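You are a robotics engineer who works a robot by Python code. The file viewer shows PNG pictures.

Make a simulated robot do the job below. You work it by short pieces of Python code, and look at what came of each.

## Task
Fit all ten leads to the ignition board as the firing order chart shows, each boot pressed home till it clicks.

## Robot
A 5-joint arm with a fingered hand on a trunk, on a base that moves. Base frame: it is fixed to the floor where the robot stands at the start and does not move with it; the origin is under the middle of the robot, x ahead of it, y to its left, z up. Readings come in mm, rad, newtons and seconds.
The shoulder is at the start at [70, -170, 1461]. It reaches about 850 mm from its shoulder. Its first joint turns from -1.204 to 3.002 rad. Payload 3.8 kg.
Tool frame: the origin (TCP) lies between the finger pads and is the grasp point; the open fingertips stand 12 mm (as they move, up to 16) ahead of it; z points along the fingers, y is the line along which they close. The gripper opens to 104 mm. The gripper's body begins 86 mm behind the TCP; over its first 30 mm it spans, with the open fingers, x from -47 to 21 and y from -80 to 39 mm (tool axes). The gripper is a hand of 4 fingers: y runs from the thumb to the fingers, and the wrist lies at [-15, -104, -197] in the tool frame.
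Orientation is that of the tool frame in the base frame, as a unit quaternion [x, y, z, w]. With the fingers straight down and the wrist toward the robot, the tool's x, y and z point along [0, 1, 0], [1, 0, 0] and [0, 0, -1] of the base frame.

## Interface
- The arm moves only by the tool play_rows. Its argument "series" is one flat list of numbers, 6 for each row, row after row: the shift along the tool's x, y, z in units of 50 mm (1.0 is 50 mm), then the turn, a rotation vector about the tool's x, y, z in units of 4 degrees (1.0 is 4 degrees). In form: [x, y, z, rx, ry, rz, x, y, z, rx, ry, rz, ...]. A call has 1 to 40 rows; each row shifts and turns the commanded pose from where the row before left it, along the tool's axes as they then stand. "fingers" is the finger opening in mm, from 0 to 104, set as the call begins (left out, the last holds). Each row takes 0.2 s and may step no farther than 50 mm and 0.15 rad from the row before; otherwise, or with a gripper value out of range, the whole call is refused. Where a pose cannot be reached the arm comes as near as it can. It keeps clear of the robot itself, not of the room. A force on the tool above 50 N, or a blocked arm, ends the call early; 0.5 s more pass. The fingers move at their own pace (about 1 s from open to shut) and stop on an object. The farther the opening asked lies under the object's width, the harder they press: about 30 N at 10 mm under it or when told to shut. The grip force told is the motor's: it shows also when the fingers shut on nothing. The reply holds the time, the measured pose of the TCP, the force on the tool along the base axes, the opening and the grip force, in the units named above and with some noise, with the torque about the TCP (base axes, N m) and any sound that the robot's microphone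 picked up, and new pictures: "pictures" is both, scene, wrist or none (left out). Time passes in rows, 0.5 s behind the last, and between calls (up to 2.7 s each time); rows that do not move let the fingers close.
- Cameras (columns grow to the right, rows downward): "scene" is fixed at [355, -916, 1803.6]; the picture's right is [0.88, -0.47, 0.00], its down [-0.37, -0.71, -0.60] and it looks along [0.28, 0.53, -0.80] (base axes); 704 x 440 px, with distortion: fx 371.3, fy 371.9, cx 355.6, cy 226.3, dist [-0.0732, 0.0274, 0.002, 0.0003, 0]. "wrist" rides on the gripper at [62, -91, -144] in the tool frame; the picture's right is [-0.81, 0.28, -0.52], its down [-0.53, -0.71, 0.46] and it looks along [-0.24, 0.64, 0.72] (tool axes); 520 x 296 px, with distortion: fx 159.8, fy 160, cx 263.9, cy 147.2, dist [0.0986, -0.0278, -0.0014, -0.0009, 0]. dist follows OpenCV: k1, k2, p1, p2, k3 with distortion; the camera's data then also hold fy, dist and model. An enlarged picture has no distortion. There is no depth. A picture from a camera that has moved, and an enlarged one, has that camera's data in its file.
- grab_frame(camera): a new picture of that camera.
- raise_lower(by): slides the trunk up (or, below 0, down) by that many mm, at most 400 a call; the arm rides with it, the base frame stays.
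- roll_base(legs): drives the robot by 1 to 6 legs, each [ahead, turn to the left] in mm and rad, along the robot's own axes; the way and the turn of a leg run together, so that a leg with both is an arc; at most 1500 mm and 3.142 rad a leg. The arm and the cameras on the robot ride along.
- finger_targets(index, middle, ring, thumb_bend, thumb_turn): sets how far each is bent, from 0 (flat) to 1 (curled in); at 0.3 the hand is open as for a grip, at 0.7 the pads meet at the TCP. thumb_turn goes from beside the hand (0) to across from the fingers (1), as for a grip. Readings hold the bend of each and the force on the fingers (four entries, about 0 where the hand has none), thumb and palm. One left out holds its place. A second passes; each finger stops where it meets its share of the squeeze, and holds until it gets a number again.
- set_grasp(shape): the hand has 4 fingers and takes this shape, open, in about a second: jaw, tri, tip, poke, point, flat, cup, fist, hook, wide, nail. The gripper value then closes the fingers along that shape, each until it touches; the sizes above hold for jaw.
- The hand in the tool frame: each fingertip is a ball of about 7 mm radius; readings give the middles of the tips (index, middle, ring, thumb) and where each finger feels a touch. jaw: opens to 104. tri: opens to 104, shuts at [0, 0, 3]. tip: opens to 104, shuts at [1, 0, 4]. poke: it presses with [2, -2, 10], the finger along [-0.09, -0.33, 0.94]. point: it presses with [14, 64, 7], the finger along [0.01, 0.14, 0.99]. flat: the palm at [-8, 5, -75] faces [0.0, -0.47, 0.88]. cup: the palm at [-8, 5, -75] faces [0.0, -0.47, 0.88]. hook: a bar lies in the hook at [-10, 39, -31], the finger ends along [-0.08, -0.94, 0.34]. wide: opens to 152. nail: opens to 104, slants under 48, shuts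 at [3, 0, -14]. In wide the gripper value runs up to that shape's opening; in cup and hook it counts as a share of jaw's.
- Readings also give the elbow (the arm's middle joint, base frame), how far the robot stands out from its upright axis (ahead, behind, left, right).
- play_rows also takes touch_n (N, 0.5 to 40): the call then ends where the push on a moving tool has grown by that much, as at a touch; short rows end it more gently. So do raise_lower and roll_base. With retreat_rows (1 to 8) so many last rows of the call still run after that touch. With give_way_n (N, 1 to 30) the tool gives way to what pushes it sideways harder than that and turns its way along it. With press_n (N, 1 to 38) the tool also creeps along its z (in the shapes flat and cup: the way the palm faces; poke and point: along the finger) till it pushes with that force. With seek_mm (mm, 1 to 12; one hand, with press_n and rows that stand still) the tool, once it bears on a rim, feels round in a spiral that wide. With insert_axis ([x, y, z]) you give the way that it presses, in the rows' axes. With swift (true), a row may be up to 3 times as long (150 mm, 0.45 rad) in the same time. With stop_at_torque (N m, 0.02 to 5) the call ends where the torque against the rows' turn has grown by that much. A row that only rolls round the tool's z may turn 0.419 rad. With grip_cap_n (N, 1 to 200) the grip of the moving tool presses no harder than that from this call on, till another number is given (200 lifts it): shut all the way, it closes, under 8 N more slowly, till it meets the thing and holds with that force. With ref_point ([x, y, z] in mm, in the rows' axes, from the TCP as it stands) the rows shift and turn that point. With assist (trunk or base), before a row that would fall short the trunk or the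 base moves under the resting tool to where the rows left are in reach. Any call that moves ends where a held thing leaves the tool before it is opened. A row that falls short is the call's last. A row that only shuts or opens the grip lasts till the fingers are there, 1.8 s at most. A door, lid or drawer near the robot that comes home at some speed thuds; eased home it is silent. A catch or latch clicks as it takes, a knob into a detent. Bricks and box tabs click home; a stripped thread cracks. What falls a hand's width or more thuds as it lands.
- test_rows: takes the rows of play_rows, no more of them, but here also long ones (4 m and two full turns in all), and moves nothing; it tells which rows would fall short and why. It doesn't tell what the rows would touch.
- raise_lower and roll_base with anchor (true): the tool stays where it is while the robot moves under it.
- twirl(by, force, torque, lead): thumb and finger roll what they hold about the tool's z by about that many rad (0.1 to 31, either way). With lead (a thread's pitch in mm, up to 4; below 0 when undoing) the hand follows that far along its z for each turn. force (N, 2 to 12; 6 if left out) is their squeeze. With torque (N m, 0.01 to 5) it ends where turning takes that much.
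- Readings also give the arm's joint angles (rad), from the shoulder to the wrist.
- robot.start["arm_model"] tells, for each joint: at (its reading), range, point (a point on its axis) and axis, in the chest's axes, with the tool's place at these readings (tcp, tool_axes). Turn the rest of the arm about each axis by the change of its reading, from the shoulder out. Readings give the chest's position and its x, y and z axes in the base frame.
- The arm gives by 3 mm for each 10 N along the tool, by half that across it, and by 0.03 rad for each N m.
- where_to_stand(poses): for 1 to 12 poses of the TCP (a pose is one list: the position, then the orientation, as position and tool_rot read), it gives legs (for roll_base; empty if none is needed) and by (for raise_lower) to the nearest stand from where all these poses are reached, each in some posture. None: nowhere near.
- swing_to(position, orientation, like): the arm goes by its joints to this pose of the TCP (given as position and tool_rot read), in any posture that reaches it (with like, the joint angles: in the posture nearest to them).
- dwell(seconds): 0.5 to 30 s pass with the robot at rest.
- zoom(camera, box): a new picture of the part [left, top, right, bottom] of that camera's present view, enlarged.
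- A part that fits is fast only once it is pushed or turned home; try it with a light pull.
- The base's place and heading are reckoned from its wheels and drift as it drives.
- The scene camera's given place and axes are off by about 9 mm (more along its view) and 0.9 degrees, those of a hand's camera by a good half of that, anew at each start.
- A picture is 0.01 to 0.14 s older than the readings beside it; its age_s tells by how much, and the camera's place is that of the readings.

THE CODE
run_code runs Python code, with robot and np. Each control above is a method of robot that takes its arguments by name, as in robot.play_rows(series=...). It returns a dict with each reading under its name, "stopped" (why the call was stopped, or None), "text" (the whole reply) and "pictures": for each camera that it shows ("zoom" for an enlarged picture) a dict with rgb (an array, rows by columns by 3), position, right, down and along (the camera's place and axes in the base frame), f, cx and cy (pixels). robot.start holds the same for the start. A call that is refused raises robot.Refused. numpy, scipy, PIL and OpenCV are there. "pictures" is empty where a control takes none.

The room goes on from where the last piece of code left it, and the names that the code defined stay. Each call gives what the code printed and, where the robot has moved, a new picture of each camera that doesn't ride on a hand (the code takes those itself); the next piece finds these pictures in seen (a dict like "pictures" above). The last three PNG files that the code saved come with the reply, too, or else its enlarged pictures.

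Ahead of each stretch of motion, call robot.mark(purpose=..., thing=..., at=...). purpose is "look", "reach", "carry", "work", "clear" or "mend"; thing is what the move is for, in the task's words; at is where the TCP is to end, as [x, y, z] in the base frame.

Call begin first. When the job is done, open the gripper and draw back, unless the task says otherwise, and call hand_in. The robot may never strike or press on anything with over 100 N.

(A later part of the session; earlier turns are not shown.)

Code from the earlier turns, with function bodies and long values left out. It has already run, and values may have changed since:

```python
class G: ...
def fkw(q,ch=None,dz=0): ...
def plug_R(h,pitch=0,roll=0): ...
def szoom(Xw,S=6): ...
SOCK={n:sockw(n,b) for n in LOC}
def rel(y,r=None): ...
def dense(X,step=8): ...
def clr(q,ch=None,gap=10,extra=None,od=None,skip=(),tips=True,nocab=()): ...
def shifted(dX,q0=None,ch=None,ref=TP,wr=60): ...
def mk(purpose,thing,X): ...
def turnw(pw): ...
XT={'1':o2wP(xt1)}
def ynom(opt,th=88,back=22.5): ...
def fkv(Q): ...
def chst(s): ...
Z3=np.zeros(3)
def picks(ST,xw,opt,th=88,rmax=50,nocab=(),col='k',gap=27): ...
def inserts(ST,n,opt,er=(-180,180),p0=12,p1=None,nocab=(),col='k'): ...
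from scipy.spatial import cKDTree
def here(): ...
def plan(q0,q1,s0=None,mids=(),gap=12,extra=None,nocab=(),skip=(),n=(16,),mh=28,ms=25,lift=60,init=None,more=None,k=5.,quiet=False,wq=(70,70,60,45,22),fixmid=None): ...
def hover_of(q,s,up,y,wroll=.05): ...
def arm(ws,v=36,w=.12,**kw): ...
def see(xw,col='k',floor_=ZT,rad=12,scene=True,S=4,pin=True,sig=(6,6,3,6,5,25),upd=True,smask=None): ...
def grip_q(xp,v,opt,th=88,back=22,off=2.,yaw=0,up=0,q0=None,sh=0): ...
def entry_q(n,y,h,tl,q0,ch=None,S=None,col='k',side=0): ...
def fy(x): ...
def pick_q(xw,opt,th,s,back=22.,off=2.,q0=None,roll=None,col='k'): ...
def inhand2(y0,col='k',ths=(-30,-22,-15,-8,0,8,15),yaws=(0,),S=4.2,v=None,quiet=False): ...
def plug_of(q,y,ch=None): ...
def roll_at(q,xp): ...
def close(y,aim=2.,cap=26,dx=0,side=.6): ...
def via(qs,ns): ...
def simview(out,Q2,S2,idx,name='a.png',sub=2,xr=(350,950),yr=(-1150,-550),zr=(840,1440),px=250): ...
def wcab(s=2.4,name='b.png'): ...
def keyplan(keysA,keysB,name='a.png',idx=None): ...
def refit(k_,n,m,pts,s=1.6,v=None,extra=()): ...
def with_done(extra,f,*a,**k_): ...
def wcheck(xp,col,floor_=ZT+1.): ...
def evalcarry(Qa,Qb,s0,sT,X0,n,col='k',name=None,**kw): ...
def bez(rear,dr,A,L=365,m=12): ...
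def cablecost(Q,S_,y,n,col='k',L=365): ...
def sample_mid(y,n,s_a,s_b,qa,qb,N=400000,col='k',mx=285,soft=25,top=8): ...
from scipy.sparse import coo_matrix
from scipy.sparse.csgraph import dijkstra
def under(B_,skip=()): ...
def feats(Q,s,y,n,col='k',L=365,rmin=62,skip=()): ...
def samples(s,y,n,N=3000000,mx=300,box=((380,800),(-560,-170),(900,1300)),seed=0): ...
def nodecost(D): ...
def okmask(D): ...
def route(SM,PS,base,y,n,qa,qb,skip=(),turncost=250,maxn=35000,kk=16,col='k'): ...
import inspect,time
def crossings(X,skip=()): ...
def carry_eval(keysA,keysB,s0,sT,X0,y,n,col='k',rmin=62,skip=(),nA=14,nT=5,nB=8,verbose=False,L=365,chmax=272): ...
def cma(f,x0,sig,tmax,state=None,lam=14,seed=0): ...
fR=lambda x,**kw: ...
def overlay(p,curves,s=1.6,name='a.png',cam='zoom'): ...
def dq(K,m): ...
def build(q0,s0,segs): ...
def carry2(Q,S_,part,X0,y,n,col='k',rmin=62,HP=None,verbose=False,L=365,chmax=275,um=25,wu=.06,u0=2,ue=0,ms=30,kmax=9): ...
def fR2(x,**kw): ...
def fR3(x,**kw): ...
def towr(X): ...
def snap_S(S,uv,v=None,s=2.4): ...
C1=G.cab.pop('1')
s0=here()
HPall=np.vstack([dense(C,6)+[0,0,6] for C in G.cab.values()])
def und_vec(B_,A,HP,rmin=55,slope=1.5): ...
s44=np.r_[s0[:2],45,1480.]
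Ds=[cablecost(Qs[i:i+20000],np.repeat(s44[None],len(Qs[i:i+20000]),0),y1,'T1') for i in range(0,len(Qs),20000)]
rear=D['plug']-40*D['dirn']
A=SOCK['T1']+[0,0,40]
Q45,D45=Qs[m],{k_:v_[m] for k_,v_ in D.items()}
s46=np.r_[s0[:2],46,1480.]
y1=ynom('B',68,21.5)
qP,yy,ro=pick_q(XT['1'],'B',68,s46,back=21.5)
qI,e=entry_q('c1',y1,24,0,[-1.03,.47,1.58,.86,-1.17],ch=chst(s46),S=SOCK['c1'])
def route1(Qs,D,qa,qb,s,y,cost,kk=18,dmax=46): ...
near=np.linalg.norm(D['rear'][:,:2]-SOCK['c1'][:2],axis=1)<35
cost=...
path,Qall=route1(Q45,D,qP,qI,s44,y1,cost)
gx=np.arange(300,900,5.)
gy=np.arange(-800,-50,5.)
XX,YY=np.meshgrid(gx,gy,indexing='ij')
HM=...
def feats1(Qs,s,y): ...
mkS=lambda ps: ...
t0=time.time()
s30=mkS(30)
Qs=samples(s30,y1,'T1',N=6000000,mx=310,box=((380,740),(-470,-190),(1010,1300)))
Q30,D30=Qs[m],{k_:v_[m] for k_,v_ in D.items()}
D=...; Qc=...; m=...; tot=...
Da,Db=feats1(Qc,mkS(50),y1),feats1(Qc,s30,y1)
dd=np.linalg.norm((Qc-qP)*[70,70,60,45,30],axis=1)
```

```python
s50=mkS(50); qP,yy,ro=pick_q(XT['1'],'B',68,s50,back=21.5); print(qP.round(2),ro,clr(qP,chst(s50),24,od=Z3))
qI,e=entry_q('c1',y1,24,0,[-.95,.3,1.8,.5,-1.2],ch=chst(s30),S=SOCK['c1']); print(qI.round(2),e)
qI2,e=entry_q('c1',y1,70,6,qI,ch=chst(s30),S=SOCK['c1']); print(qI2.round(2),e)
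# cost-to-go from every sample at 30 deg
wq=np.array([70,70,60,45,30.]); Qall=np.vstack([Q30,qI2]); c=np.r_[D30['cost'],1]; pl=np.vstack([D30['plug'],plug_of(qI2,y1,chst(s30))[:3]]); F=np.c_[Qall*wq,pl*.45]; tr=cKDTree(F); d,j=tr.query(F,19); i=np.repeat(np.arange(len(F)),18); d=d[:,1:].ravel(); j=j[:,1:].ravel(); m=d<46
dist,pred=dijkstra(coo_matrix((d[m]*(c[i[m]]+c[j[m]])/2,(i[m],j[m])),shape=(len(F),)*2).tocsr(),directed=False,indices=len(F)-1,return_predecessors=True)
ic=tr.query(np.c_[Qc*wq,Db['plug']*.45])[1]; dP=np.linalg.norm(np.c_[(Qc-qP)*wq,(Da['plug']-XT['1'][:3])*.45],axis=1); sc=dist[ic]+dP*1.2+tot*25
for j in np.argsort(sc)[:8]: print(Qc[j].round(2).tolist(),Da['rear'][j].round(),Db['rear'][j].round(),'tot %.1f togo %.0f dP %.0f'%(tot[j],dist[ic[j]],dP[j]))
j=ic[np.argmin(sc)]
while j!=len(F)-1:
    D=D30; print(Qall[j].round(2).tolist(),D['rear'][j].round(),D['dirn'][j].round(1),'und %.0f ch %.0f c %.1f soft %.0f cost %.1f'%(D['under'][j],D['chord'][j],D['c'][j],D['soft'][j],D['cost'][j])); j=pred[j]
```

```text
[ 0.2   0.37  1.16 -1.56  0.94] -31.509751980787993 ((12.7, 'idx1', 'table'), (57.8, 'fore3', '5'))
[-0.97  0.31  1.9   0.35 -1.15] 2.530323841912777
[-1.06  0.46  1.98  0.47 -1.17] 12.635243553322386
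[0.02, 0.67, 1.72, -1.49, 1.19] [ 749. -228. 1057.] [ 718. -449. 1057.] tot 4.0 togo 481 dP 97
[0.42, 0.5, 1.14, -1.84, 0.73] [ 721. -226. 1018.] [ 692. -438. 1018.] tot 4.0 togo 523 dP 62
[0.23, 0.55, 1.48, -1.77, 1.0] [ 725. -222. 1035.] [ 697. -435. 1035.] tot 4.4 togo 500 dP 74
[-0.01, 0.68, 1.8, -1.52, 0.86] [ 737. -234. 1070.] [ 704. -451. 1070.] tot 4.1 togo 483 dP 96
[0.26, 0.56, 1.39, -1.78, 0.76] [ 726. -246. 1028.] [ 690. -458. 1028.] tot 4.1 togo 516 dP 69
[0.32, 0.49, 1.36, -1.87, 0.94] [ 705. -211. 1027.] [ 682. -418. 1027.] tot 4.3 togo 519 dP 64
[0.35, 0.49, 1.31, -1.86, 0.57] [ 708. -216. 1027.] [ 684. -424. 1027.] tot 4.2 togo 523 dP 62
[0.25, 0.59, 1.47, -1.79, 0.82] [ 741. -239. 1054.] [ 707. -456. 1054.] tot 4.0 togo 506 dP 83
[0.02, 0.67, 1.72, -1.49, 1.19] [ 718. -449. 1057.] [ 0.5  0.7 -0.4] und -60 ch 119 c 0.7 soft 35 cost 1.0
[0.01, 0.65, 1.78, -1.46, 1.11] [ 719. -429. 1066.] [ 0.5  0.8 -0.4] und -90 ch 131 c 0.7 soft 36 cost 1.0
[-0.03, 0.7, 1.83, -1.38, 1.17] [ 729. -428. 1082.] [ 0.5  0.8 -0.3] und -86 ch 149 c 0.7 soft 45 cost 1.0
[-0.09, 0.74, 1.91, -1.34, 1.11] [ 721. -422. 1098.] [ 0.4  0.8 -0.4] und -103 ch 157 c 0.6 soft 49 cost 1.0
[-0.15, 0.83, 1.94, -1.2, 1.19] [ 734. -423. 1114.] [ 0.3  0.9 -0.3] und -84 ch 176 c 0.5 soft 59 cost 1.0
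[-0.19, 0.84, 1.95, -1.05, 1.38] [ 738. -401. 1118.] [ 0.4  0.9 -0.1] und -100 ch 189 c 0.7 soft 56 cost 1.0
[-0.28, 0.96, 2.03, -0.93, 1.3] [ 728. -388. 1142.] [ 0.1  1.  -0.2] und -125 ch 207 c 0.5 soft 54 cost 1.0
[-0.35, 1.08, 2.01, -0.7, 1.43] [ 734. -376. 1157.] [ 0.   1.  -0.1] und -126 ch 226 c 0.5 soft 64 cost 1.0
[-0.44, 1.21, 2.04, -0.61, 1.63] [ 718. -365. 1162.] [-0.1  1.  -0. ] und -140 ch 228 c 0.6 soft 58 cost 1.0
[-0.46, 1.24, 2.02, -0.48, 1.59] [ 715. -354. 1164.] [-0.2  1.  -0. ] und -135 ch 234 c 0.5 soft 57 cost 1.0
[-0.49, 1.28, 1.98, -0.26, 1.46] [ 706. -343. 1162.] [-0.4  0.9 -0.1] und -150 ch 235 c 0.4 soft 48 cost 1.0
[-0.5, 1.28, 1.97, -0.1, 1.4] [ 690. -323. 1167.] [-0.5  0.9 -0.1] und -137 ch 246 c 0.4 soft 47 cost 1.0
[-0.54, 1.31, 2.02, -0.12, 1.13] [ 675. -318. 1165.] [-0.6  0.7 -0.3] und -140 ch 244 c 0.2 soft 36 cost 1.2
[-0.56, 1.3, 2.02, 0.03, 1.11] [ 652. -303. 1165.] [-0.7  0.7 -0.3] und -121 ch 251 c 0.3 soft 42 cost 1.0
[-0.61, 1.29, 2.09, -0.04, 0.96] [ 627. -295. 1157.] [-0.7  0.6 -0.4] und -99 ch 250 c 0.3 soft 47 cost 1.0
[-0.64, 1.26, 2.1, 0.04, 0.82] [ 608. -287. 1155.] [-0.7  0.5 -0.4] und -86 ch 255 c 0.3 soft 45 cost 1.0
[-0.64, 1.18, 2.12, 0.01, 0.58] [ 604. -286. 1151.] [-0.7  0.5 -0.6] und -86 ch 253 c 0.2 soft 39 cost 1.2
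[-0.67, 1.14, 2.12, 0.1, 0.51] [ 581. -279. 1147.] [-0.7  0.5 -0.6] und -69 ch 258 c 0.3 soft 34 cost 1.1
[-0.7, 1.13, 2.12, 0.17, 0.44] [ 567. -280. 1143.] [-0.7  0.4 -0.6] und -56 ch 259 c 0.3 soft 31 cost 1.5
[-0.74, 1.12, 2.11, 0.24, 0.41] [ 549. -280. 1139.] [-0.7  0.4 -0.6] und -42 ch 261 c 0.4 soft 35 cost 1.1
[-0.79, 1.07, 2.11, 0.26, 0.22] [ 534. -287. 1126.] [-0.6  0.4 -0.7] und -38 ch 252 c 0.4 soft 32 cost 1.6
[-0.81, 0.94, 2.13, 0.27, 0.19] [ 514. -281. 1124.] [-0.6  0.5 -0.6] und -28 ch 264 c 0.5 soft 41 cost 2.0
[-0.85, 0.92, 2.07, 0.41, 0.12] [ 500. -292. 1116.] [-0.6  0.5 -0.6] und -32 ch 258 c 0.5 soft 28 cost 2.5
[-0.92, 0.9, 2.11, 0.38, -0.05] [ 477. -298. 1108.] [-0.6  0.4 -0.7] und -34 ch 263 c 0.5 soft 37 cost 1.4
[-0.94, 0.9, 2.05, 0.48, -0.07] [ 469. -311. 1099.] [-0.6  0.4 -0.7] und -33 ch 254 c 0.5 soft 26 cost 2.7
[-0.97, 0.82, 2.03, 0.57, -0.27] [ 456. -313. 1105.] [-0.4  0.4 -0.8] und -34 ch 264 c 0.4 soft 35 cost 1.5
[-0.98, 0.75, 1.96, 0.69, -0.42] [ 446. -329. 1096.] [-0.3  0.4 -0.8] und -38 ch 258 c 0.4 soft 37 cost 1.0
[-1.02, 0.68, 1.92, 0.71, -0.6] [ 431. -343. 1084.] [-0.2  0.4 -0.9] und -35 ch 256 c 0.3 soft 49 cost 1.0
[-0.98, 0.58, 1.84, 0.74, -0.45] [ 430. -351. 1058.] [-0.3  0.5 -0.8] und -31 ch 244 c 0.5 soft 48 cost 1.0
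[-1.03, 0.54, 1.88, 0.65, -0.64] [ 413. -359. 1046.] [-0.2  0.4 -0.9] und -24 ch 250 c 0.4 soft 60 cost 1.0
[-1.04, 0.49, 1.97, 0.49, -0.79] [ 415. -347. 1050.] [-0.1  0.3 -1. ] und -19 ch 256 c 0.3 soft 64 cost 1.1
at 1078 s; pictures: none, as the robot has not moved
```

```python
X10=dense(C1,4)[::-1]; i_=np.argmin(np.linalg.norm(X10-(XT['1'][:3]-40*plug_R(*XT['1'][3:5])[:,0]),axis=1)); X10=X10[i_:]; print(X10[0],X10[-1])
PP,PI_=49.,33.; sP,sI=mkS(PP),mkS(PI_)
qP,yy,ro=pick_q(XT['1'],'B',68,sP,back=21.5); ql=shifted(np.array([0,-4,22.]),qP,chst(sP)); print(qP.round(2),ro)
qI,e=entry_q('c1',y1,24,0,[-.95,.3,1.8,.5,-1.2],ch=chst(sI),S=SOCK['c1']); qI2,e2=entry_q('c1',y1,50,7,qI,ch=chst(sI),S=SOCK['c1']); print(qI.round(2),e,qI2.round(2))
def f1(x,q0=None,X0=None,yv=None,**kw):
    K=x.reshape(-1,5); Q,S_,part=build(qP if q0 is None else q0,sP,[('a',[ql,K[0]],5),('s',sI,3),('a',list(K[1:])+[qI2],16)])
    o=carry2(Q,S_,part,X10 if X0 is None else X0,y1 if yv is None else yv,'T1',rmin=55,HP=HPall,um=45,u0=4,ue=2,wu=.04,ms=35,chmax=278,**kw)
    if kw: return o
    p,B,_,_=fkv(Q[5:12]); ch=[np.linalg.norm(plug_of(q,y1,chst(s))[:3]-SOCK['T1']-[0,0,40]) for q,s in zip(Q[8:10],S_[8:10])]
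    return o+(np.maximum(205-np.array(ch),0)**2).sum()*.02
x0=np.r_[[-.12,.78,1.92,-1.4,1.15],[-.45,1.15,2.08,-.55,1.3],[-.68,1.22,2.15,-.05,.7],[-.88,.97,2.1,.38,.05],[-1.,.7,1.9,.72,-.55]]
o_=f1(x0,verbose=True)
st1=cma(f1,x0,np.tile([.04,.06,.05,.1,.15],5),170)
```

```text
[ 649.27 -213.25  906.02] [ 626.32 -475.54  985.08]
[ 0.24  0.36  1.12 -1.57  0.93] -33.46268504058989
[-1.    0.39  1.87  0.42 -1.12] 9.188993563019878 [-1.04  0.43  1.87  0.57 -1.19]
{'len': 263.8, 'und': 198.5, 'hand': 0.0, 'soft': 34.3, 'hard': 0.0, 'ch': 6.1, 'kap': 33.9, 'lim': 0.0, 'jump': 0.0}
0 49 [0.24, 0.36, 1.12, -1.57, 0.93] [648.0, -212.0, 905.0] top 1055 und 71 hand 12 soft 57 hard -1 chord 276 R 252
1 49 [0.19, 0.39, 1.3, -1.66, 0.93] [656.0, -216.0, 939.0] top 1071 und 41 hand 12 soft 52 hard 34 chord 265 R 250
2 49 [0.13, 0.46, 1.47, -1.65, 0.95] [678.0, -223.0, 972.0] top 1087 und 3 hand 12 soft 46 hard 68 chord 258 R 241
3 49 [0.06, 0.54, 1.63, -1.61, 1.0] [700.0, -234.0, 1009.0] top 1104 und -32 hand 12 soft 40 hard 103 chord 254 R 255
4 49 [-0.02, 0.65, 1.78, -1.54, 1.06] [722.0, -242.0, 1050.0] top 1120 und -59 hand 12 soft 36 hard 129 chord 260 R 408
5 49 [-0.12, 0.78, 1.92, -1.4, 1.15] [741.0, -238.0, 1095.0] top 1131 und -66 hand 13 soft 55 hard 163 chord 286 R 505
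6 43 [-0.12, 0.78, 1.92, -1.4, 1.15] [740.0, -297.0, 1095.0] top 1149 und -132 hand 11 soft 64 hard 123 chord 238 R 276
7 38 [-0.12, 0.78, 1.92, -1.4, 1.15] [733.0, -356.0, 1095.0] top 1158 und -122 hand 11 soft 47 hard 90 chord 194 R 150
8 33 [-0.12, 0.78, 1.92, -1.4, 1.15] [720.0, -414.0, 1095.0] top 1156 und -22 hand 10 soft 46 hard 91 chord 157 R 132
9 33 [-0.18, 0.89, 1.96, -1.22, 1.23] [740.0, -407.0, 1122.0] top 1163 und -21 hand 11 soft 64 hard 92 chord 191 R 218
10 33 [-0.25, 0.98, 1.99, -1.04, 1.27] [748.0, -390.0, 1142.0] top 1170 und -39 hand 12 soft 64 hard 101 chord 216 R 415
11 33 [-0.32, 1.06, 2.03, -0.86, 1.29] [742.0, -365.0, 1154.0] top 1174 und -79 hand 12 soft 64 hard 124 chord 232 R 617
12 33 [-0.39, 1.12, 2.06, -0.68, 1.3] [724.0, -337.0, 1156.0] top 1174 und -107 hand 12 soft 57 hard 151 chord 241 R 603
13 33 [-0.47, 1.16, 2.09, -0.5, 1.29] [693.0, -309.0, 1153.0] top 1170 und -134 hand 12 soft 46 hard 166 chord 246 R 575
14 33 [-0.55, 1.19, 2.12, -0.32, 1.11] [654.0, -286.0, 1148.0] top 1168 und -109 hand 13 soft 46 hard 157 chord 251 R 449
15 33 [-0.64, 1.22, 2.15, -0.14, 0.83] [612.0, -271.0, 1142.0] top 1168 und -90 hand 14 soft 49 hard 153 chord 258 R 194
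16 33 [-0.71, 1.21, 2.15, 0.02, 0.6] [576.0, -265.0, 1135.0] top 1165 und -59 hand 14 soft 39 hard 143 chord 264 R 139
17 33 [-0.78, 1.14, 2.14, 0.17, 0.39] [542.0, -265.0, 1126.0] top 1160 und -29 hand 14 soft 41 hard 133 chord 267 R 137
18 33 [-0.85, 1.03, 2.12, 0.3, 0.18] [511.0, -269.0, 1118.0] top 1156 und -13 hand 14 soft 39 hard 124 chord 271 R 138
19 33 [-0.9, 0.94, 2.08, 0.43, -0.03] [487.0, -277.0, 1114.0] top 1156 und -10 hand 14 soft 31 hard 116 chord 275 R 126
20 33 [-0.95, 0.85, 2.01, 0.58, -0.22] [469.0, -297.0, 1102.0] top 1154 und -26 hand 14 soft 21 hard 100 chord 265 R 149
21 33 [-0.98, 0.76, 1.92, 0.7, -0.42] [452.0, -321.0, 1086.0] top 1149 und -25 hand 14 soft 23 hard 86 chord 254 R 158
22 33 [-1.01, 0.66, 1.89, 0.72, -0.65] [437.0, -333.0, 1074.0] top 1142 und -21 hand 15 soft 41 hard 75 chord 253 R 114
23 33 [-1.03, 0.55, 1.88, 0.67, -0.91] [423.0, -342.0, 1058.0] top 1132 und -10 hand 16 soft 59 hard 63 chord 254 R 80
24 33 [-1.04, 0.43, 1.87, 0.57, -1.19] [409.0, -348.0, 1036.0] top 1117 und 9 hand 17 soft 64 hard 47 chord 257 R 61
gen 78 best 418.2 sig 0.16
at 1078 s; pictures: none, as the robot has not moved
```

```python
st1=cma(f1,x0,None,200,state=st1); o_=f1(st1['best'][1],verbose=True); print(st1['best'][1].reshape(-1,5).round(2))
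outs,Q1,S1_,part=o_; simview(outs,Q1,S1_,[3,5,8,11,14,17,20,24],'a.png',sub=1,xr=(300,850),yr=(-680,-130),zr=(840,1390))
```

```text
gen 166 best 400.6 sig 0.05
{'len': 262.5, 'und': 71.0, 'hand': 0.0, 'soft': 8.2, 'hard': 0.0, 'ch': 9.3, 'kap': 30.0, 'lim': 0.0, 'jump': 0.0}
0 49 [0.24, 0.36, 1.12, -1.57, 0.93] [648.0, -212.0, 905.0] top 1055 und 71 hand 12 soft 57 hard -1 chord 276 R 252
1 49 [0.2, 0.39, 1.28, -1.66, 0.93] [654.0, -215.0, 936.0] top 1070 und 46 hand 12 soft 54 hard 30 chord 266 R 254
2 49 [0.15, 0.44, 1.43, -1.65, 0.95] [675.0, -218.0, 966.0] top 1083 und 12 hand 12 soft 47 hard 62 chord 262 R 260
3 49 [0.1, 0.51, 1.57, -1.63, 1.0] [698.0, -226.0, 1001.0] top 1098 und -20 hand 12 soft 44 hard 100 chord 260 R 283
4 49 [0.04, 0.6, 1.71, -1.59, 1.08] [722.0, -233.0, 1041.0] top 1113 und -44 hand 12 soft 38 hard 134 chord 266 R 424
5 49 [-0.02, 0.72, 1.84, -1.5, 1.18] [746.0, -235.0, 1087.0] top 1125 und -57 hand 13 soft 43 hard 158 chord 288 R 922
6 43 [-0.02, 0.72, 1.84, -1.5, 1.18] [744.0, -294.0, 1087.0] top 1146 und -119 hand 11 soft 46 hard 116 chord 239 R 219
7 38 [-0.02, 0.72, 1.84, -1.5, 1.18] [737.0, -353.0, 1087.0] top 1155 und -120 hand 10 soft 56 hard 78 chord 194 R 127
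8 33 [-0.02, 0.72, 1.84, -1.5, 1.18] [725.0, -411.0, 1087.0] top 1154 und -48 hand 10 soft 49 hard 81 chord 156 R 110
9 33 [-0.12, 0.78, 1.93, -1.3, 1.33] [731.0, -392.0, 1101.0] top 1154 und -130 hand 10 soft 49 hard 86 chord 177 R 102
10 33 [-0.22, 0.85, 2.0, -1.11, 1.43] [728.0, -367.0, 1117.0] top 1156 und -135 hand 10 soft 47 hard 105 chord 198 R 106
11 33 [-0.31, 0.93, 2.06, -0.92, 1.49] [717.0, -342.0, 1131.0] top 1159 und -132 hand 10 soft 45 hard 135 chord 218 R 118
12 33 [-0.4, 1.01, 2.1, -0.73, 1.51] [699.0, -318.0, 1141.0] top 1160 und -121 hand 10 soft 46 hard 162 chord 233 R 138
13 33 [-0.48, 1.12, 2.12, -0.54, 1.49] [677.0, -298.0, 1149.0] top 1162 und -112 hand 11 soft 52 hard 166 chord 246 R 191
14 33 [-0.56, 1.26, 2.14, -0.34, 1.4] [650.0, -280.0, 1157.0] top 1167 und -110 hand 12 soft 64 hard 172 chord 261 R 496
15 33 [-0.64, 1.37, 2.15, -0.16, 1.26] [619.0, -267.0, 1159.0] top 1169 und -100 hand 13 soft 64 hard 176 chord 272 R 271
16 33 [-0.68, 1.39, 2.16, -0.05, 1.09] [595.0, -262.0, 1153.0] top 1166 und -78 hand 14 soft 61 hard 168 chord 273 R 187
17 33 [-0.72, 1.31, 2.15, 0.02, 0.84] [577.0, -264.0, 1141.0] top 1162 und -64 hand 14 soft 47 hard 152 chord 268 R 167
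18 33 [-0.74, 1.17, 2.14, 0.07, 0.51] [563.0, -267.0, 1127.0] top 1161 und -44 hand 14 soft 34 hard 134 chord 261 R 159
19 33 [-0.77, 1.0, 2.12, 0.13, 0.17] [547.0, -269.0, 1114.0] top 1161 und -31 hand 14 soft 30 hard 119 chord 256 R 150
20 33 [-0.8, 0.84, 2.1, 0.19, -0.14] [529.0, -272.0, 1104.0] top 1159 und -22 hand 14 soft 31 hard 110 chord 255 R 133
21 33 [-0.85, 0.73, 2.07, 0.32, -0.37] [505.0, -278.0, 1098.0] top 1156 und -24 hand 14 soft 30 hard 101 chord 257 R 118
22 33 [-0.91, 0.62, 2.0, 0.49, -0.57] [475.0, -294.0, 1088.0] top 1150 und -20 hand 15 soft 32 hard 87 chord 258 R 110
23 33 [-0.97, 0.52, 1.93, 0.56, -0.82] [445.0, -319.0, 1064.0] top 1137 und -9 hand 16 soft 37 hard 60 chord 252 R 93
24 33 [-1.04, 0.43, 1.87, 0.57, -1.19] [409.0, -348.0, 1036.0] top 1117 und 9 hand 17 soft 64 hard 47 chord 257 R 61
[[-0.02  0.72  1.84 -1.5   1.18]
 [-0.42  1.04  2.11 -0.67  1.51]
 [-0.67  1.4   2.16 -0.08  1.15]
 [-0.81  0.81  2.1   0.22 -0.21]
 [-0.96  0.54  1.94  0.56 -0.77]]
at 1078 s; pictures: a.png
```

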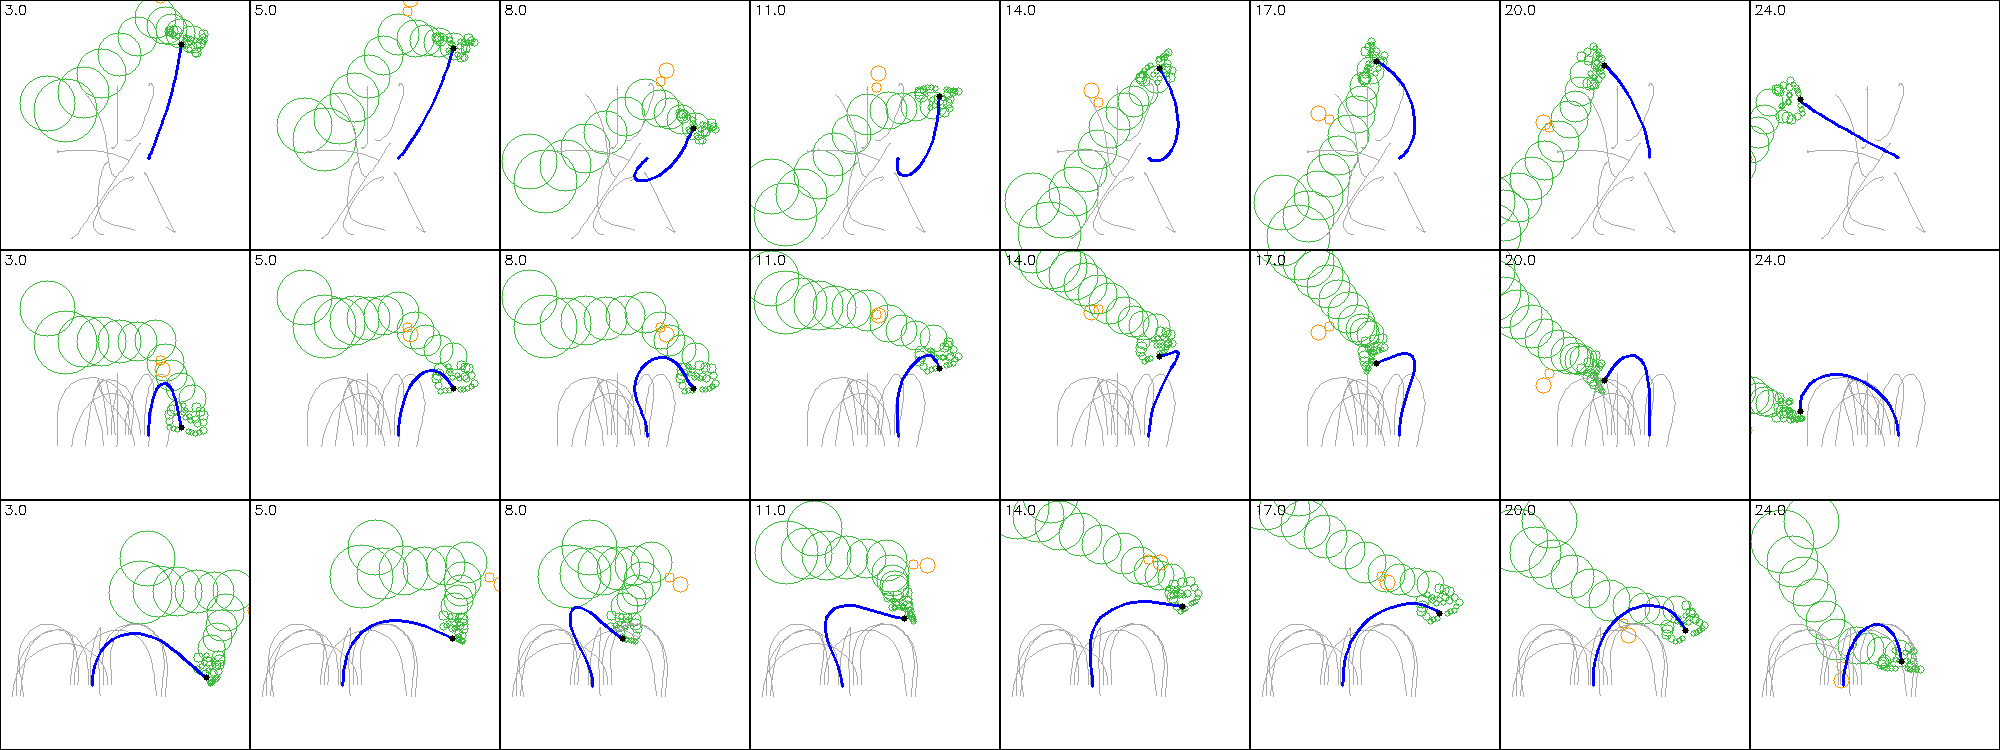

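```python
K1=st1['best'][1].reshape(-1,5).copy()
G.cab['1']=X10[3:]; sP=np.r_[here()[:2],PP,here()[3]]
qP,yy,ro=pick_q(XT['1'],'B',68,sP,back=21.5); qh=hover_of(qP,sP,36,yy); print(qh.round(2),clr(qh,chst(sP),27,od=Z3),G.q.round(2))
best=None
for qm in ([-.9,.45,2.0,.2,-.6],[-.7,.3,2.3,-.6,0],[-.95,.5,1.8,.6,-.9],[-.3,.4,2.2,-1.2,.5]):
    for mid2 in ([-.45,.45,2.25,-1.2,.4],):
        init=np.vstack([via([G.q,np.array(qm)],[6]),via([np.array(qm),(np.array(mid2) if qm[0]<-.5 else (np.array(qm)+qh)/2),qh],[7,7])[1:]])
        Qa,Qb=plan(G.q,qh,mids=[sP],gap=27,n=(6,14),init=init,lift=0,mh=32,ms=35)
        if best is None or G.pl['cost']<best[0]: best=(G.pl['cost'],Qa,Qb,dict(G.pl))
_,Qa,Qb,pl=best
for q in Qa: print(q.round(2),fkw(q)[0].round())
for q in Qb: print(q.round(2),fkw(q,chst(sP))[0].round(),clr(q,chst(sP),27,od=Z3))
```

```text
[ 0.26  0.38  1.19 -1.64  0.9 ] ((42.1, 'idx1', 'table'), (32.5, 'th0', '1')) [-1.01  0.58  1.49  0.89 -1.03]
cost 3556 hard 31 th1 @3 soft 34 th0 @1 top 962 len 351
cost 3567 hard 31 th1 @2 soft 33 idx0 @19 top 962 len 357
cost 3366 hard 31 th1 @3 soft 34 th0 @19 top 963 len 343
cost 68390 hard 26 th1 @1 soft -27 palm @4 top 1093 len 558
[-1.03  0.55  1.57  0.8  -0.87] [ 385. -454.  960.]
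[-1.03  0.53  1.65  0.71 -0.72] [ 383. -436.  959.]
[-1.03  0.51  1.72  0.6  -0.6 ] [ 386. -419.  959.]
[-1.02  0.5   1.79  0.49 -0.49] [ 394. -403.  960.]
[-0.99  0.5   1.85  0.36 -0.4 ] [ 406. -389.  961.]
[-0.96  0.49  1.91  0.23 -0.32] [ 419. -377.  963.]
[-0.9   0.48  1.92  0.09 -0.27] [ 467. -236.  953.] ((35.0, 'th1', 'bankL'), (46.6, 'wrist', 'r'))
[-0.83  0.47  1.93 -0.06 -0.22] [ 486. -227.  945.] ((36.3, 'th1', 'bankL'), (42.1, 'palm3', '3'))
[-0.76  0.46  1.93 -0.21 -0.16] [ 506. -219.  937.] ((39.8, 'th1', 'bankL'), (34.7, 'flange', '3'))
[-0.68  0.45  1.93 -0.36 -0.09] [ 524. -212.  930.] ((44.5, 'th1', 'bankL'), (34.8, 'flange', '3'))
[-0.6   0.43  1.91 -0.51 -0.01] [ 543. -206.  925.] ((50.0, 'th1', 'bankL'), (42.6, 'flange', '3'))
[-0.51  0.42  1.89 -0.66  0.06] [ 560. -200.  920.] ((53.2, 'th1', 'plate'), (52.5, 'flange', '5'))
[-0.42  0.41  1.86 -0.81  0.14] [ 577. -196.  917.] ((55.2, 'th1', 'plate'), (54.5, 'fore1', '3'))
[-0.32  0.39  1.81 -0.96  0.23] [ 593. -192.  914.] ((55.0, 'idx1', 'table'), (47.2, 'ring3', '1'))
[-0.22  0.39  1.75 -1.1   0.32] [ 608. -189.  912.] ((50.8, 'idx1', 'table'), (39.1, 'ring2', '1'))
[-0.13  0.38  1.67 -1.23  0.41] [ 622. -188.  911.] ((47.4, 'idx1', 'table'), (34.8, 'ring2', '1'))
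[-0.03  0.37  1.57 -1.35  0.51] [ 634. -187.  911.] ((44.6, 'idx1', 'table'), (34.2, 'ring2', '1'))
[ 0.07  0.37  1.46 -1.46  0.63] [ 645. -188.  911.] ((42.5, 'idx1', 'table'), (34.8, 'ring1', '1'))
[ 0.17  0.38  1.33 -1.56  0.76] [ 654. -191.  913.] ((41.5, 'idx1', 'table'), (33.7, 'th0', '1'))
[ 0.26  0.38  1.19 -1.64  0.9 ] [ 662. -196.  914.] ((42.1, 'idx1', 'table'), (32.5, 'th0', '1'))
at 1078 s; pictures: none, as the robot has not moved
```

```python
mk('reach','free boot of blue lead 1',XT['1'][:3])
r=arm(list(Qa),26,.12); r=turnw(PP); print(here())
sP=here(); qP,yy,ro=pick_q(XT['1'],'B',68,sP,back=21.5); qh=hover_of(qP,sP,36,yy); Qb2=Qb+np.linspace(0,1,len(Qb))[:,None]*(qh-Qb[-1])
r=arm(list(Qb2),30,.12,still=1)
xp,v=see(XT['1'],'k',scene=False); print(xp); w_=wcab()
```

```text
t 1080.1 stop None pos [ 419.6 -378.5  960.6] F [-0.4, 0.3, -0.6] M [0.02, 0.01, -0.01] gap 26.4 grip 0.1 hc 1476.8 psi 27.5 {'stops so far': 2}
t 1081.8 stop None pos [ 441.9 -250.2  962.3] F [0.4, 0.1, -0.6] M [0.0, 0.0, 0.03] gap 26.4 grip 0.0 hc 1476.8 psi 49.3 {'stops so far': 2}
[ 105.5  -250.91   48.97 1476.8 ]
t 1086.1 stop None pos [ 654.2 -199.2  914.6] F [0.2, 0.1, -0.4] M [0.0, 0.0, 0.01] gap 26.4 grip 0.1 hc 1476.8 psi 49.3 {'stops so far': 2}
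fit [ 642.07 -182.27  882.86   86.62   43.1   -13.78] sd [0.  0.2 0.3 0.1 0.6 1.7] shift [] [129] 0.03
moved [ -0.3   2.9   2.1  -3.5   3.5 -14.6]
[ 642.07 -182.27  882.86   86.62   43.1   -13.78]
at 1086 s; pictures: scene, a.png, b.png
```

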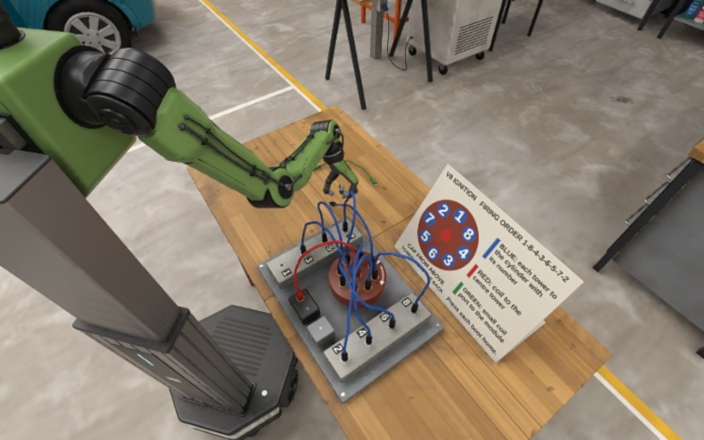

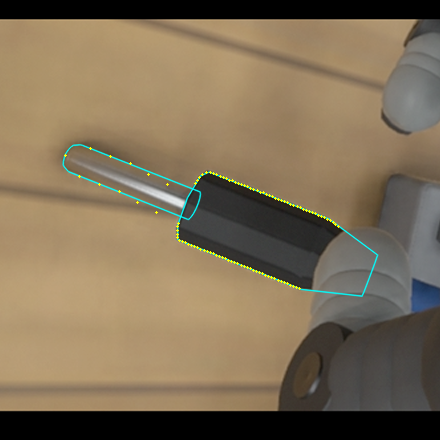

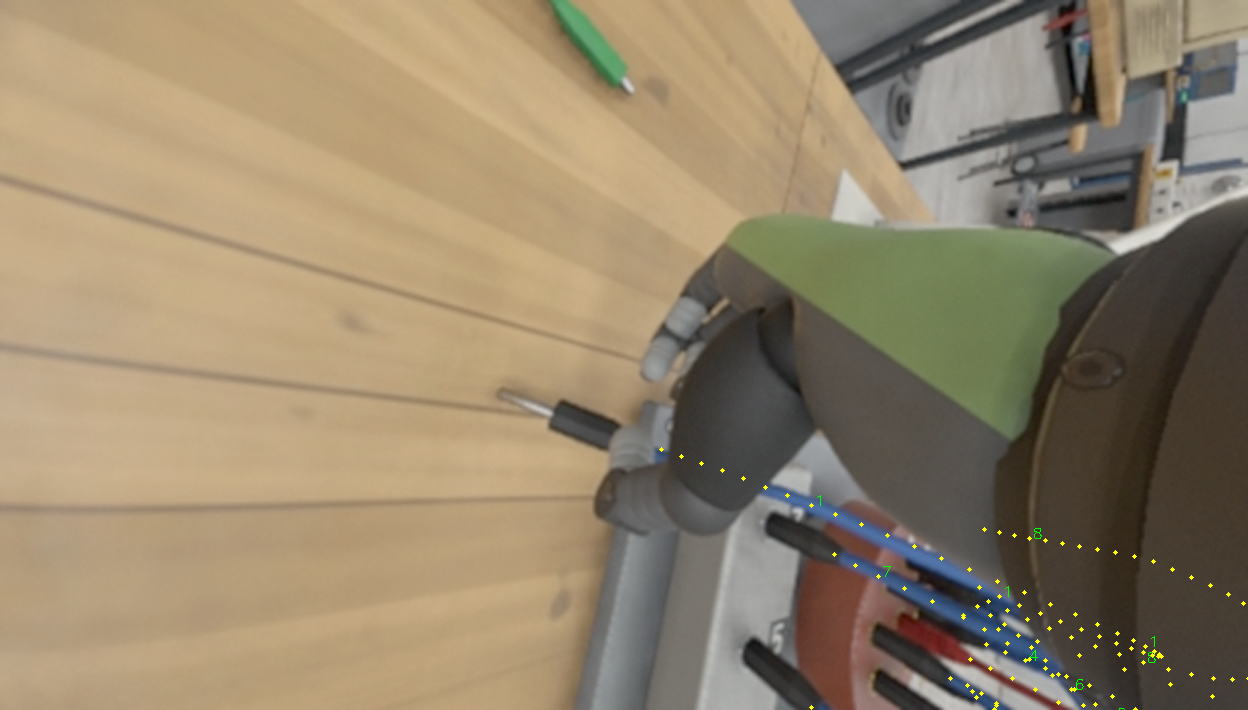

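```python
qg=grip_q(xp,v,'B',th=69,back=21.5,off=2.); qm=grip_q(xp,v,'B',th=69,back=21.5,off=2.,up=18); print(qg.round(2),roll_at(qg,xp),clr(qg,gap=26,nocab=('1',)))
assert clr(qg,gap=26,nocab=('1',))[0][0]>5
r=arm([qm,qg],14,.08,still=1)
x2,y=wcheck(xp,'k')
```

```text
[ 0.38  0.35  0.91 -1.65  0.97] -38.429561505868946 ((12.2, 'idx2', 'table'), (73.6, 'fore3', '5'))
t 1087.9 stop None pos [ 633.8 -202.   888.3] F [-0.2, 0.4, -1.0] M [-0.03, 0.01, -0.01] gap 26.4 grip 0.0 hc 1476.8 psi 49.3 {'stops so far': 2}
fit [ 641.96 -180.68  882.5    86.34   41.5    -9.88] sd [0.  0.2 0.2 0.1 0.5 1.6] shift [] [134] 0.17
[ 22.22  -1.7   -5.42 -70.37  -1.09   0.  ]
   index back 22.1 boot outward by 2.1 side 21.0
   middle back 43.1 boot outward by 30.1 side -2.6
   thumb back 21.2 boot outward by 2.3 side -20.0
at 1088 s; pictures: scene, c.png
```

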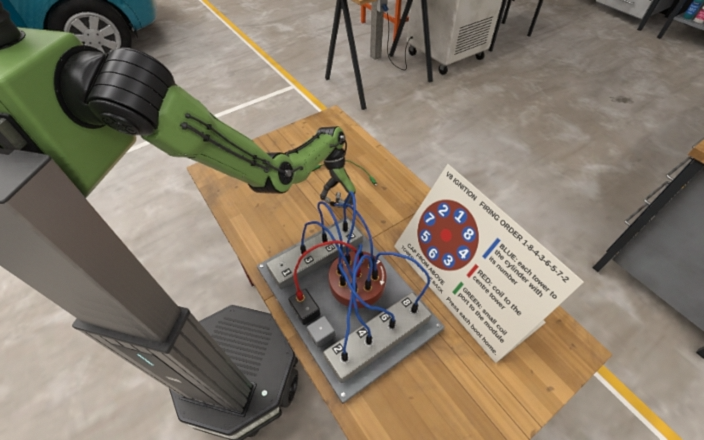

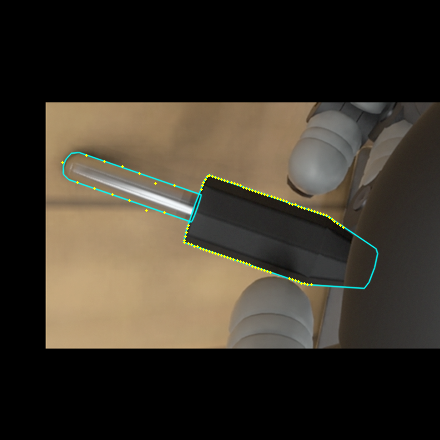

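```python
r=close(y,aim=0); y_=inhand2(y,'k'); rel(y_)
```

```text
t 1089.3 stop None pos [ 633.9 -200.9  887.9] F [-0.6, 0.0, -0.1] M [0.0, 0.01, -0.01] gap 9.6 grip 25.8 hc 1476.8 psi 49.3 {'mean force': [0.21, 0.23, -0.08], 'touch': [[6.2, 6.8, -11.3], None, None, [4.3, -9.3, -11.4]], 'stops so far': 2}
   [21.1, 0.0, 0.1, 0.0, 20.7, 0.0] [[5.7, 10.8, -14.5], [-8.4, -3.3, -51.6], [-24.8, -6.9, -59.0], [2.7, -14.0, -16.7]] [0.74, 0.96, 0.98, 0.5, 1.0]
in hand [ 23.4  -2.7  -6.1 -70.7  -3.8  -3.7] ([88], 0.03)
   index back 20.4 boot outward by 2.0 side 12.1
   middle back 45.0 boot outward by 32.3 side -3.6
   thumb back 22.3 boot outward by 3.1 side -12.8
at 1089 s; pictures: scene, a.png
```

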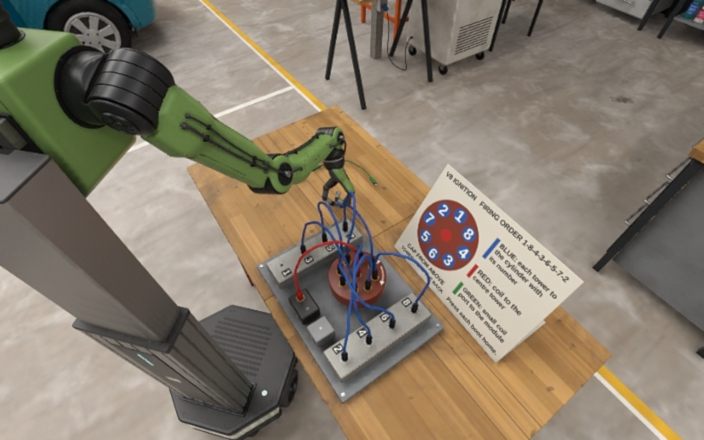

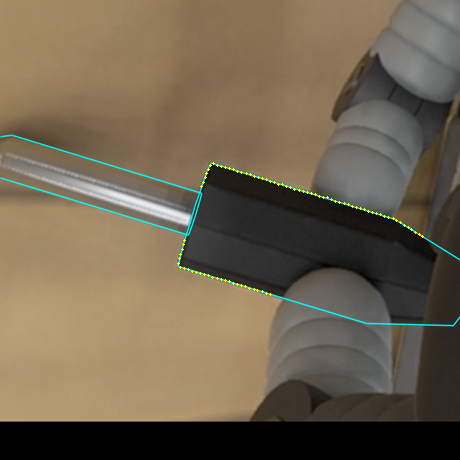

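```python
y=y_.copy(); y[5]=0; y1=y.copy(); G.cab.pop('1'); sP=here(); sI=np.r_[sP[:2],32.,sP[3]]
ql=shifted(np.array([2,-5,22.])); qP=G.q.copy()
qI,e=entry_q('c1',y,24,2,qI,ch=chst(sI),S=SOCK['c1']); qI2,e2=entry_q('c1',y,60,10,qI,ch=chst(sI),S=SOCK['c1']); print(qI.round(2),e,qI2.round(2))
def f1(x,**kw):
    K=x.reshape(-1,5); Q,S_,part=build(qP,sP,[('a',[ql,K[0]],5),('s',sI,3),('a',list(K[1:])+[qI2],18)])
    o=carry2(Q,S_,part,X10,y,'T1',rmin=55,HP=HPall,um=55,u0=4,ue=2,wu=.06,ms=35,chmax=285,kmax=11,**kw)
    if kw: return o
    ch=[np.linalg.norm(plug_of(q,y,chst(s))[:3]-SOCK['T1']-[0,0,40]) for q,s in zip(Q[8:10],S_[8:10])]
    return o+(np.maximum(205-np.array(ch),0)**2).sum()*.02
st1=cma(f1,K1.ravel(),np.tile([.025,.05,.03,.06,.1],5),240); o_=f1(st1['best'][1],verbose=True); print(st1['best'][1].reshape(-1,5).round(2))
```

```text
[-0.97  0.34  1.8   0.56 -1.14] 5.306446790916793 [-1.02  0.4   1.83  0.7  -1.22]
gen 93 best 585.6 sig 0.23
{'len': 287.4, 'und': 187.9, 'hand': 0.2, 'soft': 51.1, 'hard': 0.0, 'ch': 9.5, 'kap': 33.8, 'lim': 0.0, 'jump': 0.0}
0 48 [0.38, 0.34, 0.91, -1.65, 0.97] [649.0, -206.0, 909.0] top 1053 und 72 hand 10 soft 64 hard 3 chord 281 R 310
1 48 [0.33, 0.37, 1.08, -1.74, 0.97] [658.0, -211.0, 938.0] top 1068 und 44 hand 10 soft 64 hard 32 chord 271 R 305
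2 48 [0.29, 0.42, 1.24, -1.74, 0.98] [683.0, -215.0, 965.0] top 1079 und 9 hand 10 soft 54 hard 61 chord 268 R 304
3 48 [0.23, 0.49, 1.39, -1.72, 1.02] [710.0, -223.0, 998.0] top 1093 und -20 hand 9 soft 45 hard 97 chord 266 R 334
4 48 [0.18, 0.57, 1.55, -1.68, 1.07] [738.0, -232.0, 1037.0] top 1107 und -43 hand 10 soft 41 hard 138 chord 273 R 566
5 48 [0.12, 0.68, 1.7, -1.6, 1.15] [766.0, -236.0, 1086.0] top 1120 und -56 hand 11 soft 47 hard 144 chord 295 R 483
6 43 [0.12, 0.68, 1.7, -1.6, 1.15] [764.0, -301.0, 1086.0] top 1142 und -128 hand 9 soft 37 hard 94 chord 244 R 248
7 37 [0.12, 0.68, 1.7, -1.6, 1.15] [756.0, -366.0, 1086.0] top 1152 und -147 hand 8 soft 42 hard 53 chord 197 R 137
8 32 [0.12, 0.68, 1.7, -1.6, 1.15] [742.0, -429.0, 1086.0] top 1150 und -56 hand 8 soft 57 hard 66 chord 160 R 125
9 32 [0.02, 0.71, 1.8, -1.39, 1.39] [753.0, -405.0, 1095.0] top 1146 und -65 hand 7 soft 60 hard 65 chord 182 R 96
10 32 [-0.08, 0.76, 1.89, -1.19, 1.56] [755.0, -379.0, 1111.0] top 1145 und -74 hand 7 soft 57 hard 74 chord 204 R 90
11 32 [-0.17, 0.82, 1.96, -1.01, 1.66] [747.0, -353.0, 1129.0] top 1147 und -99 hand 7 soft 57 hard 98 chord 224 R 93
12 32 [-0.26, 0.89, 2.03, -0.83, 1.72] [730.0, -329.0, 1144.0] top 1150 und -109 hand 7 soft 60 hard 131 chord 240 R 101
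13 32 [-0.35, 0.97, 2.08, -0.67, 1.74] [707.0, -308.0, 1154.0] top 1154 und -132 hand 7 soft 64 hard 161 chord 252 R 113
14 32 [-0.43, 1.08, 2.12, -0.52, 1.68] [682.0, -293.0, 1161.0] top 1161 und -126 hand 8 soft 64 hard 183 chord 260 R 150
15 32 [-0.53, 1.22, 2.15, -0.38, 1.52] [654.0, -283.0, 1166.0] top 1168 und -117 hand 9 soft 64 hard 181 chord 266 R 350
16 32 [-0.6, 1.35, 2.18, -0.25, 1.31] [628.0, -274.0, 1166.0] top 1174 und -109 hand 11 soft 64 hard 179 chord 271 R 280
17 32 [-0.65, 1.4, 2.19, -0.15, 1.09] [608.0, -267.0, 1165.0] top 1177 und -85 hand 12 soft 64 hard 176 chord 276 R 131
18 32 [-0.66, 1.33, 2.18, -0.07, 0.85] [596.0, -264.0, 1158.0] top 1176 und -73 hand 12 soft 58 hard 167 chord 275 R 104
19 32 [-0.67, 1.18, 2.17, -0.02, 0.57] [585.0, -264.0, 1147.0] top 1173 und -69 hand 12 soft 44 hard 151 chord 269 R 102
20 32 [-0.68, 1.01, 2.14, 0.04, 0.27] [574.0, -264.0, 1134.0] top 1170 und -52 hand 12 soft 33 hard 136 chord 263 R 107
21 32 [-0.7, 0.86, 2.11, 0.12, 0.0] [561.0, -264.0, 1124.0] top 1169 und -36 hand 12 soft 28 hard 125 chord 261 R 104
22 32 [-0.74, 0.77, 2.07, 0.27, -0.22] [539.0, -267.0, 1119.0] top 1167 und -23 hand 12 soft 22 hard 115 chord 263 R 97
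23 32 [-0.83, 0.7, 2.02, 0.49, -0.41] [501.0, -281.0, 1112.0] top 1164 und -30 hand 12 soft 19 hard 90 chord 264 R 96
24 32 [-0.91, 0.62, 1.95, 0.64, -0.63] [466.0, -304.0, 1096.0] top 1155 und -24 hand 13 soft 30 hard 78 chord 259 R 90
25 32 [-0.97, 0.52, 1.89, 0.68, -0.9] [438.0, -328.0, 1071.0] top 1141 und -13 hand 14 soft 40 hard 59 chord 254 R 74
26 32 [-1.02, 0.4, 1.83, 0.7, -1.22] [406.0, -348.0, 1046.0] top 1120 und 9 hand 16 soft 64 hard 57 chord 262 R 53
[[ 0.12  0.68  1.7  -1.6   1.15]
 [-0.35  0.97  2.08 -0.66  1.74]
 [-0.64  1.4   2.19 -0.16  1.11]
 [-0.7   0.84  2.11  0.14 -0.05]
 [-0.91  0.62  1.95  0.64 -0.64]]
at 1089 s; pictures: none, as the robot has not moved
```

```python
K1=st1['best'][1].reshape(-1,5).copy(); K1[0]=[.03,.70,1.80,-1.53,1.16]; K1[1]=[-.38,1.0,2.09,-.66,1.62]
outs,Q1,S1_,part=f1(K1.ravel(),verbose=True)
mk('carry','blue lead 1 to cylinder 1',fkw(qI,chst(sI))[0])
r=arm(list(Q1[1:6]),22,.09); assert G.last['finger_gap']>6
r=turnw(32.4); print(here()); assert G.last['finger_gap']>6
r=arm(list(Q1[9:20]),22,.10)
p=szoom(np.array([560,-400,1080.]),3.6); overlay(p,[(outs[19],(255,255,0))])
G.cab['1']=outs[19]; w_=wcab(); G.cab.pop('1')
```

```text
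{'len': 277.6, 'und': 295.3, 'hand': 0.0, 'soft': 54.1, 'hard': 0.0, 'ch': 8.7, 'kap': 34.3, 'lim': 0.0, 'jump': 0.0}
0 48 [0.38, 0.34, 0.91, -1.65, 0.97] [649.0, -206.0, 909.0] top 1053 und 72 hand 10 soft 64 hard 3 chord 281 R 310
1 48 [0.33, 0.38, 1.1, -1.74, 0.97] [661.0, -211.0, 941.0] top 1069 und 40 hand 10 soft 64 hard 35 chord 270 R 301
2 48 [0.27, 0.43, 1.28, -1.74, 0.98] [685.0, -217.0, 969.0] top 1082 und 4 hand 9 soft 51 hard 66 chord 266 R 288
3 48 [0.2, 0.5, 1.46, -1.71, 1.02] [710.0, -226.0, 1003.0] top 1097 und -24 hand 9 soft 42 hard 103 chord 263 R 304
4 48 [0.12, 0.59, 1.63, -1.65, 1.08] [734.0, -234.0, 1042.0] top 1110 und -47 hand 10 soft 41 hard 138 chord 271 R 477
5 48 [0.03, 0.7, 1.8, -1.53, 1.16] [755.0, -232.0, 1088.0] top 1121 und -55 hand 10 soft 41 hard 155 chord 294 R 512
6 43 [0.03, 0.7, 1.8, -1.53, 1.16] [754.0, -296.0, 1088.0] top 1143 und -128 hand 9 soft 39 hard 109 chord 243 R 234
7 37 [0.03, 0.7, 1.8, -1.53, 1.16] [746.0, -359.0, 1088.0] top 1153 und -134 hand 8 soft 51 hard 68 chord 196 R 132
8 32 [0.03, 0.7, 1.8, -1.53, 1.16] [732.0, -422.0, 1088.0] top 1151 und -31 hand 8 soft 55 hard 77 chord 158 R 120
9 32 [-0.06, 0.75, 1.88, -1.32, 1.35] [741.0, -400.0, 1098.0] top 1148 und -22 hand 7 soft 51 hard 77 chord 178 R 100
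10 32 [-0.15, 0.8, 1.95, -1.13, 1.49] [741.0, -376.0, 1113.0] top 1147 und -57 hand 7 soft 51 hard 89 chord 199 R 97
11 32 [-0.24, 0.87, 2.01, -0.95, 1.57] [732.0, -352.0, 1129.0] top 1150 und -82 hand 7 soft 53 hard 114 chord 217 R 103
12 32 [-0.32, 0.94, 2.06, -0.78, 1.61] [716.0, -329.0, 1142.0] top 1153 und -108 hand 7 soft 53 hard 146 chord 233 R 114
13 32 [-0.4, 1.02, 2.1, -0.62, 1.62] [694.0, -309.0, 1151.0] top 1157 und -128 hand 8 soft 56 hard 171 chord 245 R 135
14 32 [-0.49, 1.15, 2.14, -0.47, 1.54] [670.0, -294.0, 1160.0] top 1164 und -119 hand 9 soft 61 hard 175 chord 256 R 229
15 32 [-0.57, 1.29, 2.17, -0.33, 1.38] [643.0, -281.0, 1165.0] top 1172 und -114 hand 10 soft 64 hard 177 chord 265 R 491
16 32 [-0.63, 1.39, 2.19, -0.2, 1.2] [618.0, -271.0, 1165.0] top 1176 und -100 hand 11 soft 64 hard 178 chord 273 R 178
17 32 [-0.65, 1.39, 2.19, -0.11, 1.01] [602.0, -265.0, 1163.0] top 1177 und -79 hand 12 soft 64 hard 173 chord 277 R 116
18 32 [-0.67, 1.28, 2.18, -0.05, 0.76] [591.0, -264.0, 1155.0] top 1174 und -70 hand 12 soft 53 hard 162 chord 274 R 103
19 32 [-0.67, 1.13, 2.16, 0.0, 0.48] [582.0, -264.0, 1143.0] top 1172 und -66 hand 12 soft 40 hard 146 chord 267 R 105
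20 32 [-0.68, 0.96, 2.13, 0.06, 0.2] [571.0, -264.0, 1130.0] top 1170 und -47 hand 12 soft 31 hard 132 chord 262 R 108
21 32 [-0.7, 0.84, 2.11, 0.14, -0.05] [558.0, -264.0, 1123.0] top 1169 und -32 hand 12 soft 28 hard 124 chord 261 R 102
22 32 [-0.75, 0.76, 2.07, 0.31, -0.25] [533.0, -268.0, 1118.0] top 1167 und -22 hand 12 soft 20 hard 110 chord 263 R 97
23 32 [-0.84, 0.69, 2.01, 0.52, -0.44] [496.0, -284.0, 1110.0] top 1163 und -34 hand 12 soft 21 hard 87 chord 263 R 95
24 32 [-0.91, 0.61, 1.95, 0.65, -0.65] [464.0, -307.0, 1094.0] top 1154 und -22 hand 13 soft 29 hard 78 chord 259 R 89
25 32 [-0.97, 0.52, 1.89, 0.68, -0.91] [437.0, -329.0, 1070.0] top 1140 und -12 hand 14 soft 41 hard 59 chord 254 R 73
26 32 [-1.02, 0.4, 1.83, 0.7, -1.22] [406.0, -348.0, 1046.0] top 1120 und 9 hand 16 soft 64 hard 57 chord 262 R 53
t 1092.2 stop None pos [ 752.3 -223.  1071.6] F [-0.3, 0.8, 0.6] M [-0.04, 0.0, -0.01] gap 8.6 grip 26.3 hc 1476.8 psi 49.3 {'touch': [[5.1, 7.0, -10.7], None, None, [4.9, -9.2, -11.8]], 'stops so far': 2}
t 1093.7 stop None pos [ 738.1 -403.6 1069.8] F [0.7, 0.6, -0.3] M [-0.03, 0.0, -0.02] gap 8.3 grip 25.5 hc 1476.2 psi 33.3 {'touch': [[4.9, 6.4, -11.0], None, None, [6.1, -8.8, -11.7]], 'stops so far': 2}
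[ 108.01 -249.63   33.16 1476.2 ]
t 1099.3 stop None pos [ 572.  -247.  1122.8] F [-0.6, 0.5, -0.5] M [0.0, 0.07, 0.02] gap 8.1 grip 25.8 hc 1475.5 psi 33.3 {'touch': [[5.5, 6.8, -11.1], None, None, [3.1, -8.0, -12.9]], 'stops so far': 2}
at 1099 s; pictures: scene, a.png, b.png
```

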